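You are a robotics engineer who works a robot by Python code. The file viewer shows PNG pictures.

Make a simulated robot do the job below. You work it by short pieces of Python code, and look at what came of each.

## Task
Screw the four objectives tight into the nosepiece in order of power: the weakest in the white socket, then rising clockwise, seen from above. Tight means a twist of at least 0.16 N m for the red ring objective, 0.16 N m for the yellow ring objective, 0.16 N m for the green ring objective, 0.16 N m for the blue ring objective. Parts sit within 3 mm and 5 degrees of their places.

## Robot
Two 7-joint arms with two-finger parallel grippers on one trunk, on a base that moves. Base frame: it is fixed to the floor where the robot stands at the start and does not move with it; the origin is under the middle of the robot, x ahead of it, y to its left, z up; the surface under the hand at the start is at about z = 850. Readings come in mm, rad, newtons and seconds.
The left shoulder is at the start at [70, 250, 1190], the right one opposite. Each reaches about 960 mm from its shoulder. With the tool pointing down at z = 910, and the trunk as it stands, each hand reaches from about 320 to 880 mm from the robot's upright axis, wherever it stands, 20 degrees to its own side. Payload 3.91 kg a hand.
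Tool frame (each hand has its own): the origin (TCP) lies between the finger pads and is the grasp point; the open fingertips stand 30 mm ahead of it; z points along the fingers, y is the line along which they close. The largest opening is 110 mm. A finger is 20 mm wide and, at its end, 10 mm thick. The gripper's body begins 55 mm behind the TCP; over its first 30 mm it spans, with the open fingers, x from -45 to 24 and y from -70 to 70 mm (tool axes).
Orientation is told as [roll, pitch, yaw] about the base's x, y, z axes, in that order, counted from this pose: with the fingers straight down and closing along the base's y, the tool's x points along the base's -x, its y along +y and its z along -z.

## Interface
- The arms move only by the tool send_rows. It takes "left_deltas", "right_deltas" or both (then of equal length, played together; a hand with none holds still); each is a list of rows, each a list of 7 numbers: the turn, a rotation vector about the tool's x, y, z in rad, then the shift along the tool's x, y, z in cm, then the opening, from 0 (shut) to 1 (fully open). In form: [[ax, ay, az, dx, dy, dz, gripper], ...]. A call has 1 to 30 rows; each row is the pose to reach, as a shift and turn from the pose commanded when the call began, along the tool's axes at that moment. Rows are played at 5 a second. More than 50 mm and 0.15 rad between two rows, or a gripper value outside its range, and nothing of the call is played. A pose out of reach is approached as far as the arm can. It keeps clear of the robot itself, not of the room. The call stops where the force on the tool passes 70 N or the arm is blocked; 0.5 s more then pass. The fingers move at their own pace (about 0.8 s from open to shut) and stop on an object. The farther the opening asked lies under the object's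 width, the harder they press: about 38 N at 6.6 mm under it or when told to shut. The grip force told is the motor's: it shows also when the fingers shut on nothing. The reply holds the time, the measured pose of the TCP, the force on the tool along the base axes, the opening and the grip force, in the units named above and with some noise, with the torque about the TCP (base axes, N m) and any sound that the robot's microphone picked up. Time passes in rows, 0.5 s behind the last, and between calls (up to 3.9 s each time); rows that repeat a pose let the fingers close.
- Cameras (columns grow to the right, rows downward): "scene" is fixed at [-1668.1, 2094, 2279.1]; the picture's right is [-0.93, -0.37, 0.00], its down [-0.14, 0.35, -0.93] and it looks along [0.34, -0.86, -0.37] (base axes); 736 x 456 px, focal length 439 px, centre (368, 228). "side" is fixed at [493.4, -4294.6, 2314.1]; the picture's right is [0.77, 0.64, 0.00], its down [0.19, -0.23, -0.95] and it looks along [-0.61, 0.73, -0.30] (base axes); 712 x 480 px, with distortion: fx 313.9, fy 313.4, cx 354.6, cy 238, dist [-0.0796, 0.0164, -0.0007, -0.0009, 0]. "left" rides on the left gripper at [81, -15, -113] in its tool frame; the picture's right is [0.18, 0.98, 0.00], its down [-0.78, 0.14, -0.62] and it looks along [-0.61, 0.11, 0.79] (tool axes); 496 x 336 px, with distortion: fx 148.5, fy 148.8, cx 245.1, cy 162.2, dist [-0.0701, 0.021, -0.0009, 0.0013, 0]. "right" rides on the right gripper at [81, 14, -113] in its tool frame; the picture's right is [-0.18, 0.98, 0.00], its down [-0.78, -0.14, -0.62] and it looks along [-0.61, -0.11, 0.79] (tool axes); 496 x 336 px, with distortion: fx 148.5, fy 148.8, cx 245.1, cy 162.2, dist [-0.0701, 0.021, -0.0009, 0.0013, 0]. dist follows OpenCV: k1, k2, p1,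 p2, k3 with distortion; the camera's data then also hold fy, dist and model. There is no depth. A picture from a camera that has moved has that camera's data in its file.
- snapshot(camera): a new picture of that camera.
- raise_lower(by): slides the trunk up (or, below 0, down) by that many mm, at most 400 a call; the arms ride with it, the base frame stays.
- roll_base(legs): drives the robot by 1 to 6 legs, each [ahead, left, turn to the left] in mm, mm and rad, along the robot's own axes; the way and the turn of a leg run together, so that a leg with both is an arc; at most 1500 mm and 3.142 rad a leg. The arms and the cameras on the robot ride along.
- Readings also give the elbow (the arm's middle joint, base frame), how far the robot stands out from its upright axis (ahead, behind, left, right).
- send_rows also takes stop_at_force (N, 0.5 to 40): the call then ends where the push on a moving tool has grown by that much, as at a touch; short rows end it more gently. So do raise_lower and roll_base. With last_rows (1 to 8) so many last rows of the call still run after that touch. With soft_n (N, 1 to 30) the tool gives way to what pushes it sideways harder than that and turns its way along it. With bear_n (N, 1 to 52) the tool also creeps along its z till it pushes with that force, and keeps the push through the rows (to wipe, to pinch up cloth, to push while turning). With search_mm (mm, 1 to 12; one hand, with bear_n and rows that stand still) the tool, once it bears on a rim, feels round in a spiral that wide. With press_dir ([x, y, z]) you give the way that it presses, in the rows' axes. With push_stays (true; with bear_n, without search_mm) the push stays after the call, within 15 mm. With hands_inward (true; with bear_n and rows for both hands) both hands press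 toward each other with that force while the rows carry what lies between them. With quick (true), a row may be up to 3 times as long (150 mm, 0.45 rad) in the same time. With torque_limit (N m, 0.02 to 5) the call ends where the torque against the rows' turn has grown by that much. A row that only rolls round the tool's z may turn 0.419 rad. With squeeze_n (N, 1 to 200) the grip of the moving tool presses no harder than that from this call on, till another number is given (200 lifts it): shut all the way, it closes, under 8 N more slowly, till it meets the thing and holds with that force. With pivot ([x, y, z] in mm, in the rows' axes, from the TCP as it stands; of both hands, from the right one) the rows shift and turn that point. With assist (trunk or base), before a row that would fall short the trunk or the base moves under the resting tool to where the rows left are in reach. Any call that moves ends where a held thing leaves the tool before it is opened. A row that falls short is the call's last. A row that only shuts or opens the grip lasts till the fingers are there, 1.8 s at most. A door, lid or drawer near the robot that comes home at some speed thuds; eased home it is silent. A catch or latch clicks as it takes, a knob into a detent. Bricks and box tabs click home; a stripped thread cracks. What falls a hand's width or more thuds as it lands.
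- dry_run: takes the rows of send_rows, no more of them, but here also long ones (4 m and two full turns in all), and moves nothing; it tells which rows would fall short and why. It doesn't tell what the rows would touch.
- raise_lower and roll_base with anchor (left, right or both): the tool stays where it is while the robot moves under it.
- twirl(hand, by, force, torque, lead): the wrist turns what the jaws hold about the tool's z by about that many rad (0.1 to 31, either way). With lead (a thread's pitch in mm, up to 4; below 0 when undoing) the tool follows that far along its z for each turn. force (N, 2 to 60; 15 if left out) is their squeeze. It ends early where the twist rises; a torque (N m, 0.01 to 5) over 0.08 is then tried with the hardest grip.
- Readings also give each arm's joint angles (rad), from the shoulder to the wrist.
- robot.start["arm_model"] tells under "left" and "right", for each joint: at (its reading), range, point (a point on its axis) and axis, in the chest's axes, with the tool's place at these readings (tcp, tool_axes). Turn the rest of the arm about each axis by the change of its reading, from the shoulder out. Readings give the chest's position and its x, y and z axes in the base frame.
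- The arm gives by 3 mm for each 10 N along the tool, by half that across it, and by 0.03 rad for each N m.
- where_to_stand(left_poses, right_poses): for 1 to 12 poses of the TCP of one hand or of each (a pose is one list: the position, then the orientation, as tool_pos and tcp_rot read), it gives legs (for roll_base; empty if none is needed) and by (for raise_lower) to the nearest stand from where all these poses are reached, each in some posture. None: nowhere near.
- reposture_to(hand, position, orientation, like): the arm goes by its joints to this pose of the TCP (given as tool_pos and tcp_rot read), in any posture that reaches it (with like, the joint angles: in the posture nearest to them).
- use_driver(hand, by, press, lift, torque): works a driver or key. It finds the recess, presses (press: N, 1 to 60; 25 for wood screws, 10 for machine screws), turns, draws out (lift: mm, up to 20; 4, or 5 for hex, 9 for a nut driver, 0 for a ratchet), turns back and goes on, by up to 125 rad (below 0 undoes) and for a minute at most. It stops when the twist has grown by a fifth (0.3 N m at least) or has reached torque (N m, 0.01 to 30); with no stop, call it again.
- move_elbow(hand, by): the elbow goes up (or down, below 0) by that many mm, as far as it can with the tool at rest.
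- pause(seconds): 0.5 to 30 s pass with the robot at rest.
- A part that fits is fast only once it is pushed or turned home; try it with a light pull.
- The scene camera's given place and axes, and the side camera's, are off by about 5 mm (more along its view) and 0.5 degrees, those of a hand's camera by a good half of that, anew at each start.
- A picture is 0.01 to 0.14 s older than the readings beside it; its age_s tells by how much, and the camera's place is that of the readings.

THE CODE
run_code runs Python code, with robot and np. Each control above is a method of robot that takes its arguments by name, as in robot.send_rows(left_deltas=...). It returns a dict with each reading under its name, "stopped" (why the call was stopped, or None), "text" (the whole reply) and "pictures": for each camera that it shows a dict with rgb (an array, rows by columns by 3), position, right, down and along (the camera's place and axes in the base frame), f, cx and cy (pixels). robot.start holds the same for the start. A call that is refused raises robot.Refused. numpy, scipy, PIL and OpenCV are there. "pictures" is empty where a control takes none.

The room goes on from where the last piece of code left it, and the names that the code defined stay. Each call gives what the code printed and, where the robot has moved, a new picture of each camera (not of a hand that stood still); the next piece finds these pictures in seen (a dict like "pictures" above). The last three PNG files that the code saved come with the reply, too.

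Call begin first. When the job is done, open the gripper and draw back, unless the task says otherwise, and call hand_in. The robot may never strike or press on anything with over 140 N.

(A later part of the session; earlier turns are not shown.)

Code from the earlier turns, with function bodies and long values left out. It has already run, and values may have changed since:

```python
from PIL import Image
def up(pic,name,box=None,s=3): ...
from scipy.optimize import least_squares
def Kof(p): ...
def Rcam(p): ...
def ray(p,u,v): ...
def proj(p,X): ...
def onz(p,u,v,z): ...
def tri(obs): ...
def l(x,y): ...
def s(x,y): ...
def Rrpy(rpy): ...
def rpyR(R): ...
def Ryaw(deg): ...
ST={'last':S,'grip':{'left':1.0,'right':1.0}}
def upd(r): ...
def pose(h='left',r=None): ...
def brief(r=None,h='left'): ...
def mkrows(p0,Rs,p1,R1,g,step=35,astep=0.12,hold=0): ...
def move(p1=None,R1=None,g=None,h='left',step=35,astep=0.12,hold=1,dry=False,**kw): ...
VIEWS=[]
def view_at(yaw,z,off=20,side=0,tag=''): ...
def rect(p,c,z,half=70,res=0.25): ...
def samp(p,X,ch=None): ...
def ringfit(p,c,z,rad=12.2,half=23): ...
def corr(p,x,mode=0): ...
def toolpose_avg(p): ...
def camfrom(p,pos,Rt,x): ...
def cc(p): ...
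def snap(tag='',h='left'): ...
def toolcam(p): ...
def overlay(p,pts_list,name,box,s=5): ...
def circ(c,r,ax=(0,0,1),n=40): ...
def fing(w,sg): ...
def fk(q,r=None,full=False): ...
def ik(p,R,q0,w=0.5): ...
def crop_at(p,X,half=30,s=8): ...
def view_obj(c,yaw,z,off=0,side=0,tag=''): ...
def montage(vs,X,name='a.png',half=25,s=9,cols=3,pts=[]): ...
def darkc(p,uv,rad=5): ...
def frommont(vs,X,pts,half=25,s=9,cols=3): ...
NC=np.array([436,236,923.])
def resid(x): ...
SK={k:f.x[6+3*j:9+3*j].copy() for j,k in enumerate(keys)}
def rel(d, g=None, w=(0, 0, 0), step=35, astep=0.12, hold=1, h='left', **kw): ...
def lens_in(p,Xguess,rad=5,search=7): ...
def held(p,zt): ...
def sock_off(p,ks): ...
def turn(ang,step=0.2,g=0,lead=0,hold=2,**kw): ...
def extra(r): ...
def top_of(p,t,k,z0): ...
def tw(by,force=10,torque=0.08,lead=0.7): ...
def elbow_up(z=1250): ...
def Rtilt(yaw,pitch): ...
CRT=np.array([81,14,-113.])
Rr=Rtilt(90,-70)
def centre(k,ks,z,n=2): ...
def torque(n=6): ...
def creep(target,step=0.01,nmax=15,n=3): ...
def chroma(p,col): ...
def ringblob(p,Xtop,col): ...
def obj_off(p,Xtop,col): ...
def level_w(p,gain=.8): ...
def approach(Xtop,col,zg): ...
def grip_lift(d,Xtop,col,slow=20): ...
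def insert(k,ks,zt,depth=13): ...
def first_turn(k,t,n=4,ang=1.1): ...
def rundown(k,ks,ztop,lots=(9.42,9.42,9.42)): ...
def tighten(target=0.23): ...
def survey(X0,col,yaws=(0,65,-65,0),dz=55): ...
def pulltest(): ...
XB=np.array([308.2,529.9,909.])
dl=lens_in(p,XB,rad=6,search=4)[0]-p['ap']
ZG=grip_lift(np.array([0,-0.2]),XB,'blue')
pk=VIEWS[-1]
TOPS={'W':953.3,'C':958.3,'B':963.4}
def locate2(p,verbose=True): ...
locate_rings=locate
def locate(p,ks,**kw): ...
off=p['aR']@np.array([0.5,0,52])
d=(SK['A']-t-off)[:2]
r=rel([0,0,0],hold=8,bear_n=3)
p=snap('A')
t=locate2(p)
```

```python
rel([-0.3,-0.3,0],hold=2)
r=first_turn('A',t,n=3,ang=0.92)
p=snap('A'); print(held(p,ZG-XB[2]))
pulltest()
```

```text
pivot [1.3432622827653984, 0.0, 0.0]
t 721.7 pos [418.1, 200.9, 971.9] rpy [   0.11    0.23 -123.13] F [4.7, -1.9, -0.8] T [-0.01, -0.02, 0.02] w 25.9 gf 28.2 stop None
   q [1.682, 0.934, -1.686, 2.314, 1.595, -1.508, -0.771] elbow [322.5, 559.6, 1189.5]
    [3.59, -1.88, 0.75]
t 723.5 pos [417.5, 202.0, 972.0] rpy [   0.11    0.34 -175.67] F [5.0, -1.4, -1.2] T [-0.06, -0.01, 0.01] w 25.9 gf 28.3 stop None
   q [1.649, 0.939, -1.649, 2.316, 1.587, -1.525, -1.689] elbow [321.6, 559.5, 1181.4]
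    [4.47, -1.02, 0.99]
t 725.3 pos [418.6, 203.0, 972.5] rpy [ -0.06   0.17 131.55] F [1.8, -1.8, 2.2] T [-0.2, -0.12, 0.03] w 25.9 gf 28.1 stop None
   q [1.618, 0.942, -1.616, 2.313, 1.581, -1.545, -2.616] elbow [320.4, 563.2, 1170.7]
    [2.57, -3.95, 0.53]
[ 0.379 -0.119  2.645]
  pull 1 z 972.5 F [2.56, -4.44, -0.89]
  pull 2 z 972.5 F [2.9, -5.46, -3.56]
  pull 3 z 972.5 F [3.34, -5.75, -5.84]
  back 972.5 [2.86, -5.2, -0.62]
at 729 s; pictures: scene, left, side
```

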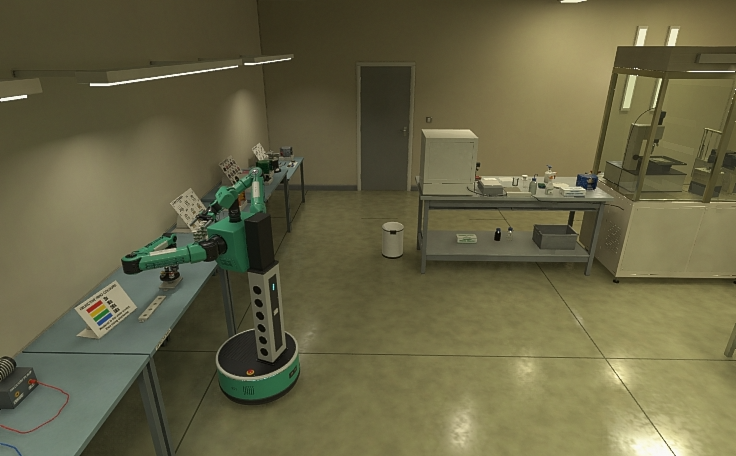

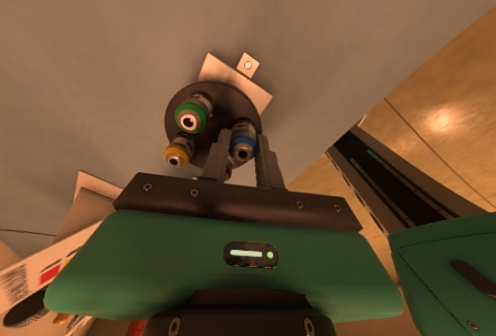

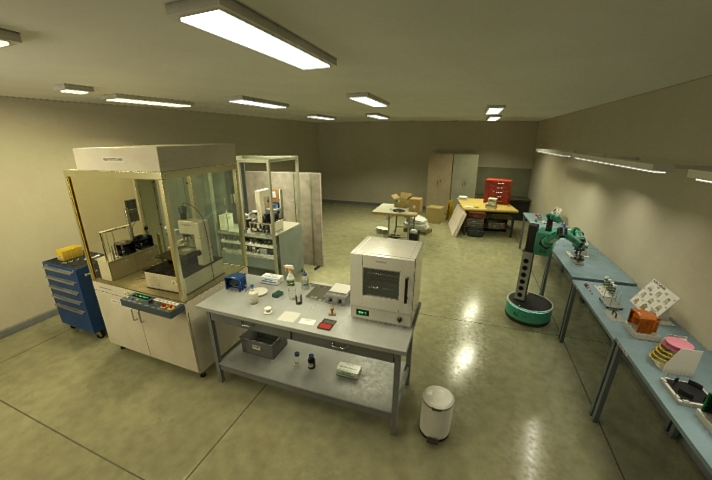

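```python
rel([0,0,0],g=0.34,hold=5); brief()
r=turn(-2.76,step=.35,g=0.34); brief()
centre('A','L',972,3)
p=snap('A'); t=locate2(p);print('top',top_of(p,t,'A',970))
rundown('A','',969)
```

```text
t 730.9 pos [418.6, 204.0, 972.7] rpy [  0.     0.23 131.78] F [-0.6, -0.2, -0.3] T [-0.04, -0.03, 0.01] w 37.1 gf 0.0 stop None
   q [1.618, 0.944, -1.614, 2.313, 1.583, -1.545, -2.613] elbow [320.4, 563.2, 1170.7]
t 733.1 pos [418.4, 204.3, 972.3] rpy [  0.     0.11 -69.79] F [0.0, 0.6, -0.2] T [0.02, 0.02, 0.0] w 37.1 gf 0.0 stop None
   q [1.637, 0.941, -1.639, 2.313, 1.588, -1.538, 0.152] elbow [319.9, 559.7, 1175.3]
   lenses tool [418.978 203.353 971.323] corr [ 0.057 -1.069 -0.132] res px [-0.007  0.199  0.087 -0.06  -0.145 -0.084]
   lenses tool [420.235 201.614 971.811] corr [ 0.449  0.104 -0.44 ] res px [ 0.13   0.023 -0.003  0.033 -0.098 -0.094]
t 734.0 pos [419.4, 201.6, 972.8] rpy [ -0.06   0.23 -69.96] F [-0.6, 0.4, 0.0] T [-0.03, 0.0, 0.02] w 37.1 gf 0.0 stop None
   q [1.637, 0.934, -1.637, 2.307, 1.588, -1.538, 0.15] elbow [323.2, 558.0, 1175.7]
   lenses tool [420.228 201.618 971.82 ] corr [ 0.442  0.108 -0.431] res px [ 0.129  0.019 -0.001  0.037 -0.1   -0.094]
top (np.float64(969.9768367906312), np.float64(0.1955806699403977))
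t 769.7 pos [418.8, 202.0, 973.1] rpy [  0.23   0.34 -70.02] F [-0.2, -1.0, 0.1] T [0.02, 0.0, -0.03] w 41.6 gf 0.0 stop None
   q [1.358, 0.915, -1.316, 2.309, 1.525, -1.728, 0.152] elbow [325.7, 557.0, 1109.0]
   | left_mean force: [-0.14, 0.05, -0.33]
   | fingers rolled: 9.425
   | strokes: 5
total 9.425 top (np.float64(969.2463831564246), np.float64(0.4946364093589344))
t 807.1 pos [419.7, 201.9, 972.6] rpy [  0.4    0.46 -70.19] F [0.1, -0.4, -0.1] T [-0.01, -0.04, 0.0] w 41.6 gf 0.0 stop None
   q [1.36, 0.915, -1.314, 2.309, 1.529, -1.73, 0.148] elbow [325.7, 554.8, 1111.5]
   | left_mean force: [-0.02, 0.11, -0.21]
   | fingers rolled: 9.425
   | strokes: 5
total 18.85 top (np.float64(968.846170266417), np.float64(0.40124505080957845))
t 830.2 pos [420.6, 200.1, 971.9] rpy [  0.06   0.69 -78.21] F [0.0, -0.2, 0.1] T [0.0, -0.01, 0.0] w 41.2 gf 0.1 stop the twist at the wrist rose to the torque asked for
   q [1.684, 0.925, -1.677, 2.306, 1.607, -1.527, 0.012] elbow [326.2, 557.9, 1184.3]
   | left_mean force: [0.1, 0.12, -0.32]
   | fingers rolled: 2.862
   | strokes: 4
   | stopped: the twist at the wrist rose to the torque asked for
total 21.712000000000003 top (np.float64(969.7977919085831), np.float64(1.1365624176466422))
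at 830 s; pictures: scene, left, side, a.png
```

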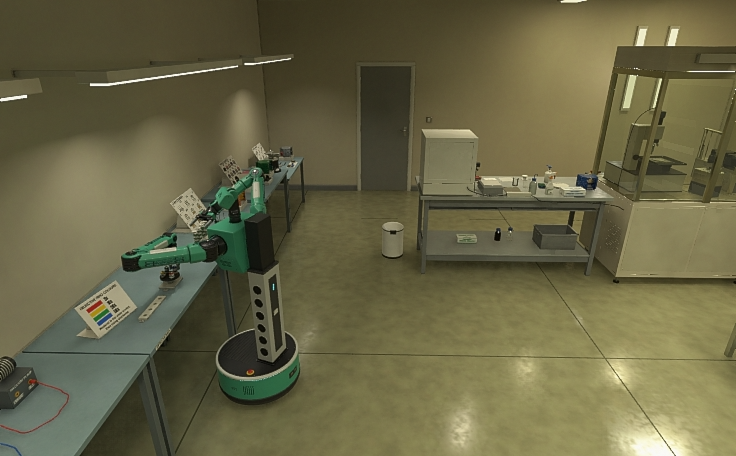

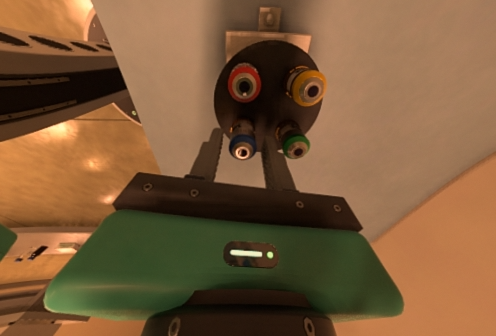

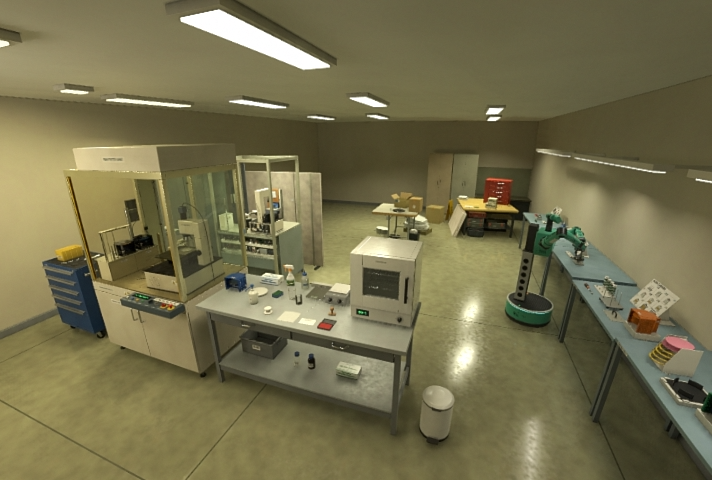

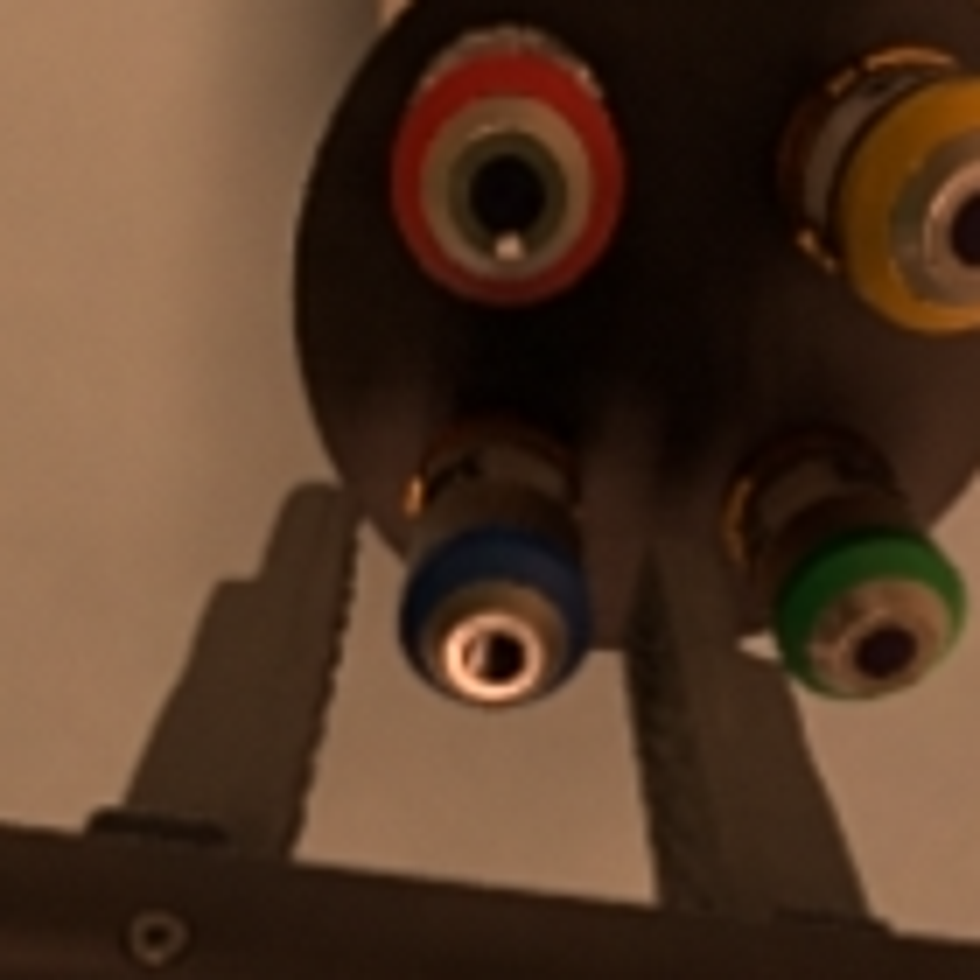

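```python
centre('A','L',969.5,2)
tighten()
```

```text
lenses tool [420.234 201.016 971.797] corr [-0.511  1.202 -0.436] res px [-0.084  0.095  0.01  -0.069  0.07  -0.162]
   lenses tool [419.642 202.285 968.915] corr [-0.35  -0.396 -0.494] res px [ 0.037  0.112 -0.053 -0.076 -0.039 -0.047]
t 832.2 pos [418.9, 202.8, 970.1] rpy [  0.11  -0.11 -78.21] F [-0.6, 0.0, 0.6] T [0.02, -0.03, 0.0] w 41.2 gf 0.1 stop None
   q [1.676, 0.939, -1.676, 2.311, 1.599, -1.511, 0.003] elbow [320.0, 559.3, 1183.0]
t 836.1 pos [420.3, 202.4, 970.4] rpy [ -0.11  -0.29 -78.04] F [1.4, -2.2, 2.4] T [-0.04, -0.02, -0.02] w 25.6 gf 36.9 stop None
   q [1.676, 0.937, -1.674, 2.309, 1.602, -1.511, 0.003] elbow [320.9, 562.1, 1183.1]
before (array([-0.01 , -0.038, -0.018]), array([ 1.58 , -2.145,  2.203]))
0.010 yaw -78.67 T [-0.01  -0.03   0.054] F [ 1.353 -2.4    0.177] [] None
0.020 yaw -79.07 T [ 0.    -0.038  0.056] F [ 1.645 -2.692 -0.005] [] None
0.060 yaw -82.45 T [ 0.035 -0.02   0.072] F [-0.334  0.624  0.176] [] None
0.060 yaw -86.00 T [ 0.002 -0.032  0.138] F [-0.754  0.726  0.002] [] None
0.060 yaw -89.38 T [ 0.02  -0.035  0.17 ] F [-0.826  0.97   0.068] [] None
0.060 yaw -93.11 T [-0.015 -0.043  0.222] F [ 0.928 -2.554  0.12 ] [] None
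0.026 yaw -94.31 T [-0.002 -0.027  0.245] F [ 0.796 -2.604  0.156] [] None
final (array([ 0.001, -0.023,  0.17 ]), array([ 0.879, -2.615, -0.013]))
at 863 s; pictures: scene, left, side
```

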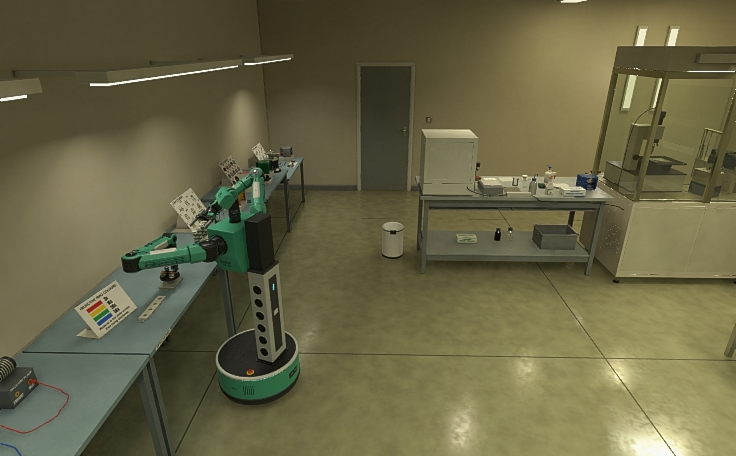

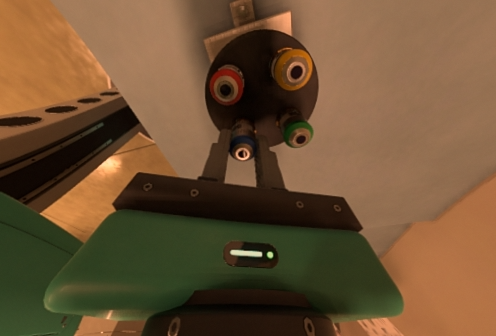

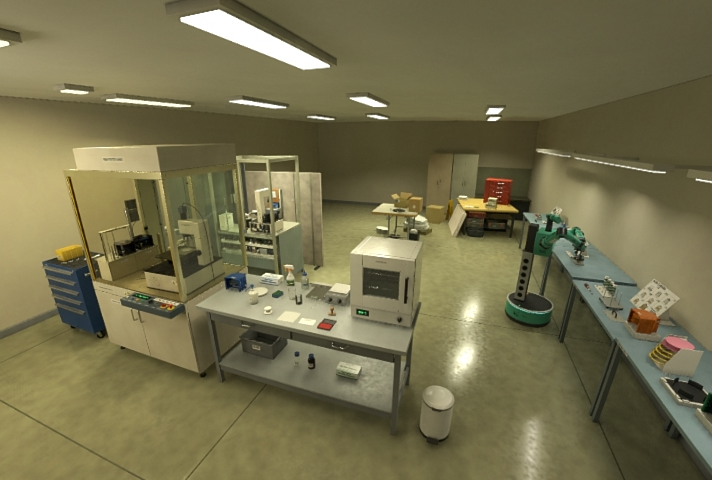

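```python
r=turn(0.012,step=0.012,hold=1); print(r['left_ft_torque'],np.degrees(r['left_tcp_rot'][2])); extra(r)
for i in range(10):
    r=upd(robot.pause(seconds=0.5)); print(r['left_ft_torque'][2],r['left_joint angles'][6],end=' | ')
```

```text
[0.0, -0.04, 0.27] -94.99640243269049
   | left joints allow a turn about the tool's z of: [2.618, -3.316]
0.26 -0.288 | 0.24 -0.288 | 0.28 -0.288 | 0.21 -0.288 | 0.22 -0.29 | 0.24 -0.29 | 0.17 -0.29 | 0.19 -0.29 | 0.16 -0.29 | 0.15 -0.29 |
at 868 s; pictures: scene, side
```

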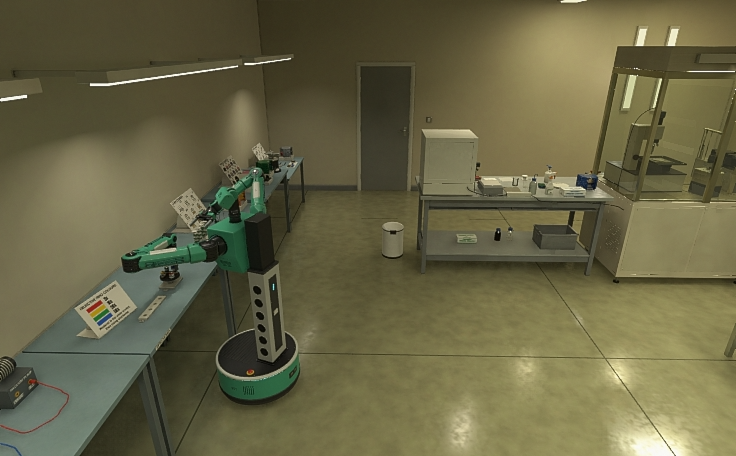

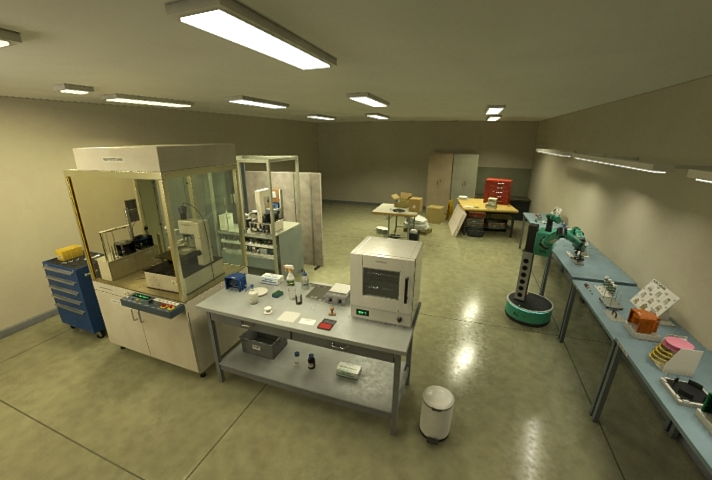

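```python
rel([0,0,0],g=0.35,hold=5); brief(); extra(ST['last'])
rel([0,0,70],step=15); elbow_up()
fv=[]
for yaw in (-150,-60,30):
    fv.append(view_obj(NC,yaw,1035,15,0,'fin'))
TOPS['A']=968.0
for k,z in TOPS.items():
    X=np.r_[SK[k][:2],z]
    Y,e=tri([(p,*lens_in(p,X,rad=6.2*p['f']/((X-p['position'])@p['along']),search=3)[1]) for p in fv]); print(k,Y,'off socket',(Y-SK[k]))
im=rect(fv[2],NC[:2],950,90,.25)[0]; Image.fromarray(im).save('b.png')
move([400,400,1170],Ryaw(0),g=1.0); brief()
tcp=np.array([425,75,962])-Rr@CRT
move(tcp+[0,-80,70],Rr,h='right')
r=move(tcp,Rr,h='right',step=15,hold=3,stop_at_force=5); brief(h='right')
pr=robot.snapshot(camera='right')['pictures']['right']
u,v=proj(pr,NC+[0,0,15])[0].astype(int); im=overlay(pr,[],None,(u-80,max(v-55,0),u+80,v+55),8); Image.fromarray((255*(im[::-1,::-1]/255.)**.7).astype(np.uint8)).save('a.png')
```

```text
t 869.7 pos [420.3, 202.0, 970.6] rpy [ -0.06  -0.23 -95.57] F [-0.1, -0.6, 0.7] T [-0.02, -0.01, -0.01] w 38.7 gf 0.1 stop None
   q [1.665, 0.935, -1.662, 2.307, 1.602, -1.52, -0.298] elbow [321.5, 559.2, 1181.5]
   | left_mean force: [0.19, -0.28, -0.01]
   | left joints allow a turn about the tool's z of: [2.618, -3.316]
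t 874.3 pos [421.6, 228.9, 1034.9] rpy [  -0.23    0.11 -149.54] F [-0.4, 0.2, 0.1] T [-0.01, 0.01, 0.02] w 38.7 gf 0.0 stop None
   q [1.845, 1.005, -1.691, 2.295, 1.751, -1.56, -1.332] elbow [292.0, 578.3, 1229.9]
t 878.1 pos [444.4, 223.1, 1035.7] rpy [  0.11  -0.17 -60.28] F [-0.3, 0.5, -0.3] T [0.02, 0.03, -0.01] w 38.7 gf 0.0 stop None
   q [1.895, 0.965, -1.759, 2.232, 1.759, -1.518, 0.195] elbow [301.4, 568.5, 1239.9]
t 881.6 pos [449.2, 243.1, 1034.3] rpy [ 0.23  0.29 30.08] F [0.5, 0.2, -0.4] T [0.0, 0.01, 0.03] w 38.7 gf 0.1 stop None
   q [1.962, 1.0, -1.845, 2.215, 1.773, -1.496, 1.705] elbow [287.2, 574.8, 1252.4]
W [401.973 252.641 954.688] off socket [ 0.524  0.014 32.603]
C [452.004 270.643 959.059] off socket [-0.271 -0.287 37.035]
B [469.751 220.27  965.446] off socket [-0.886  0.149 43.366]
A [422.097 201.579 976.35 ] off socket [ 2.26  -0.25  54.236]
t 883.7 pos [398.8, 400.8, 1171.1] rpy [ 0.06 -0.29  0.06] F [-0.2, -0.2, 0.1] T [0.02, -0.02, -0.01] w 109.8 gf 0.0 stop None
   q [2.194, 1.381, -1.66, 2.14, 1.962, -1.936, 0.827] elbow [149.7, 640.1, 1224.0]
t 890.8 pos [437.0, 210.2, 998.0] rpy [ -0.4  -69.96  90.41] F [-0.5, 0.3, -0.1] T [-0.02, 0.0, -0.02] w 110.1 gf 0.1 stop None
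   q [1.534, 0.251, -1.813, 1.937, -2.475, 0.18, -2.332] elbow [462.7, -332.8, 1148.8]
at 891 s; pictures: scene, right, left, side, b.png, a.png
```

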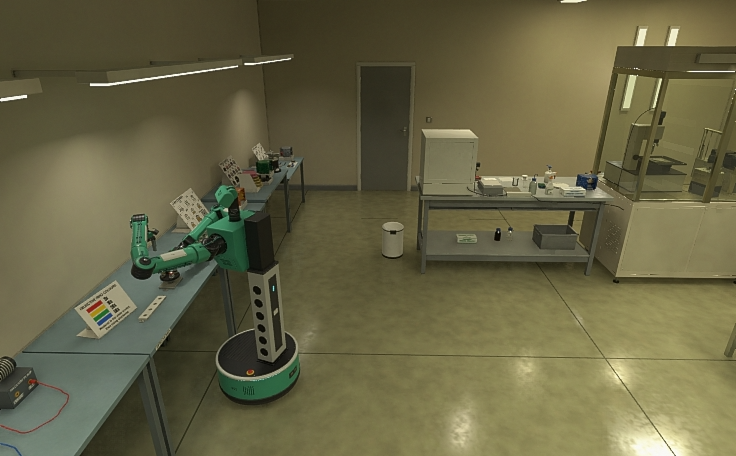

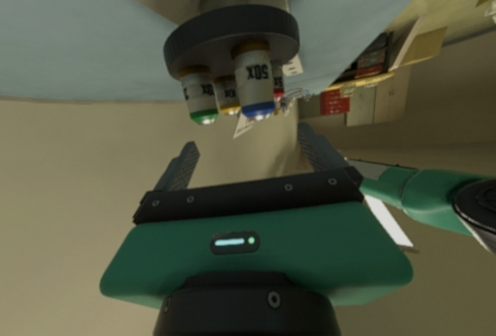

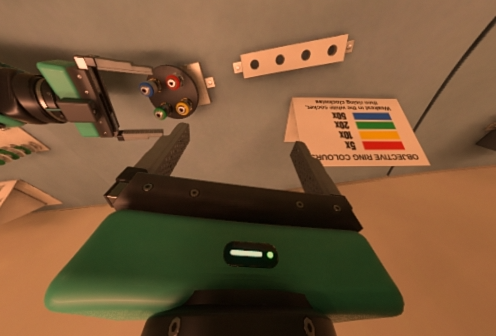

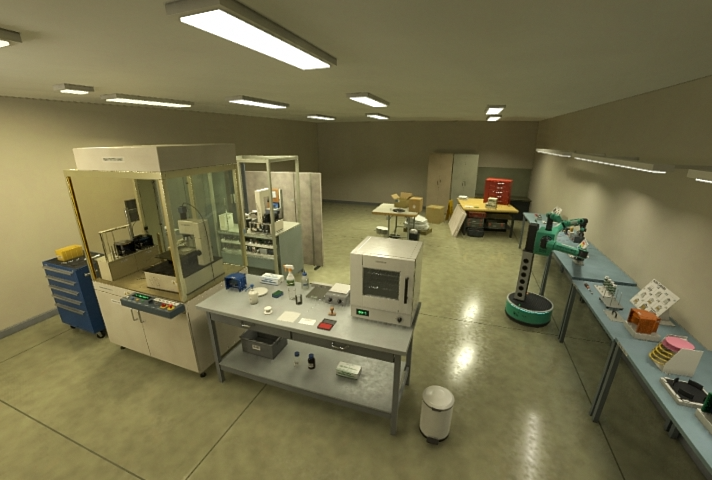

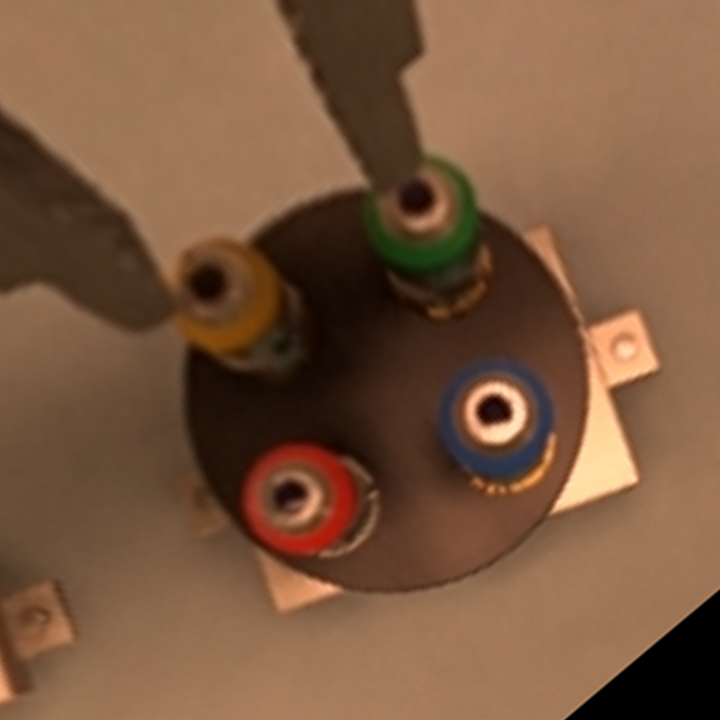

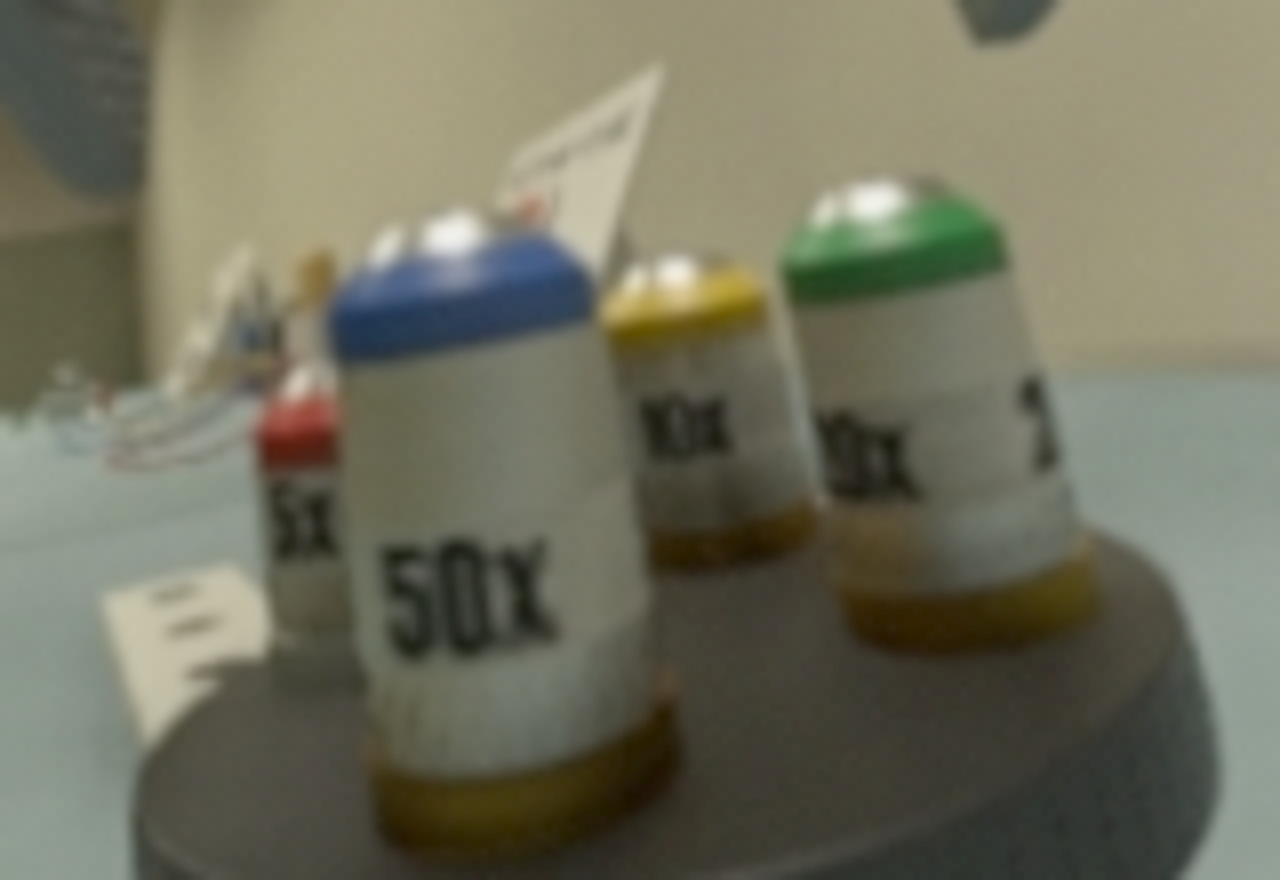

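```python
move(tcp+[0,-90,60],Rr,h='right'); move([415,-70,1170],Rr,h='right'); brief(h='right'); brief()
X=np.r_[SK['A'][:2],968.0]
montage(fv,X,half=25,s=8,cols=3,pts=[circ(X,4)])
print(tri([(p,*lens_in(p,X,rad=6.2*p['f']/((X-p['position'])@p['along']),search=3)[1]) for p in (fv[0],fv[2])]))
```

```text
t 894.3 pos [414.0, -69.5, 1169.2] rpy [ -0.06 -70.24  90.24] F [-0.6, -0.2, 0.2] T [0.0, 0.03, 0.06] w 110.1 gf 0.1 stop None
   q [2.587, 0.799, -2.553, 2.316, -2.503, -0.485, -1.99] elbow [234.9, -528.5, 1403.1]
t 894.3 pos [399.8, 401.7, 1171.2] rpy [ 0.17 -0.17  0.06] F [0.6, -0.3, 0.4] T [0.02, 0.02, -0.02] w 109.8 gf 0.1 stop None
   q [2.192, 1.379, -1.66, 2.138, 1.96, -1.936, 0.827] elbow [148.4, 639.4, 1224.6]
(array([419.891, 201.725, 968.149]), [array([0.2, 0. ]), array([ 0.2, -0. ])])
at 894 s; pictures: scene, right, side, a.png
```

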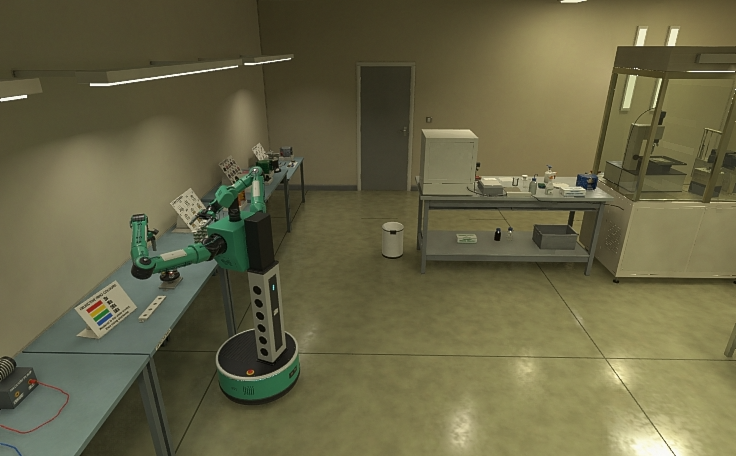

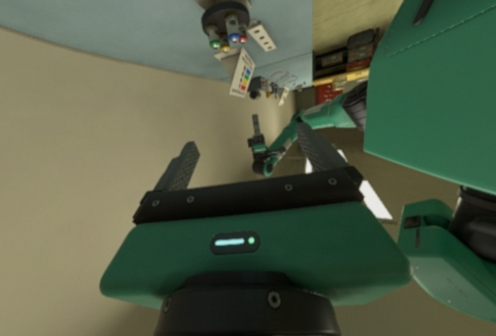

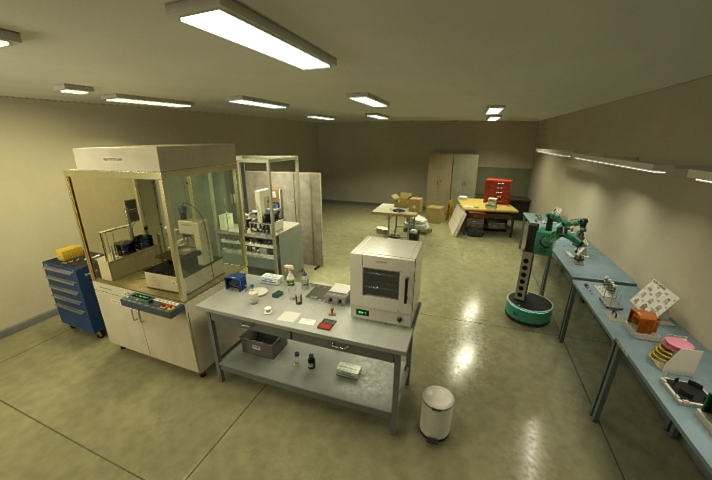

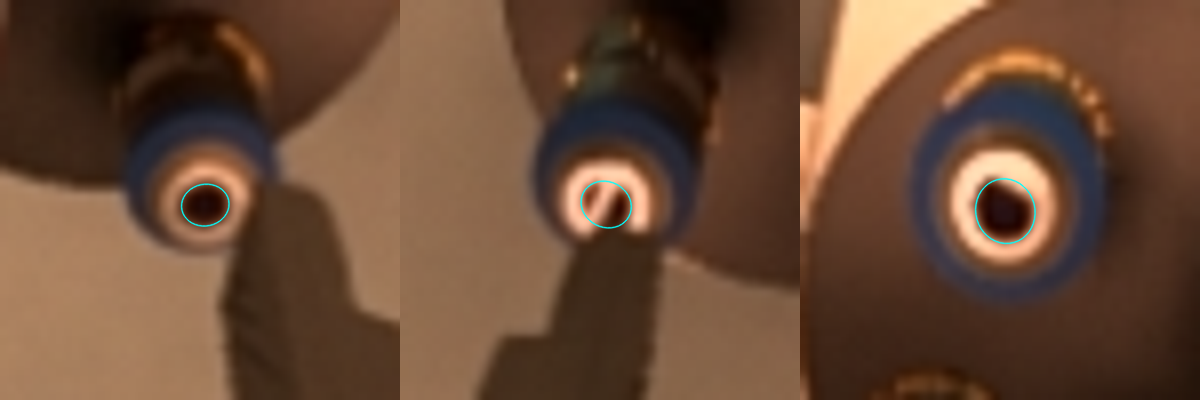

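Request:
hand_in()

```text
Handed in.
```

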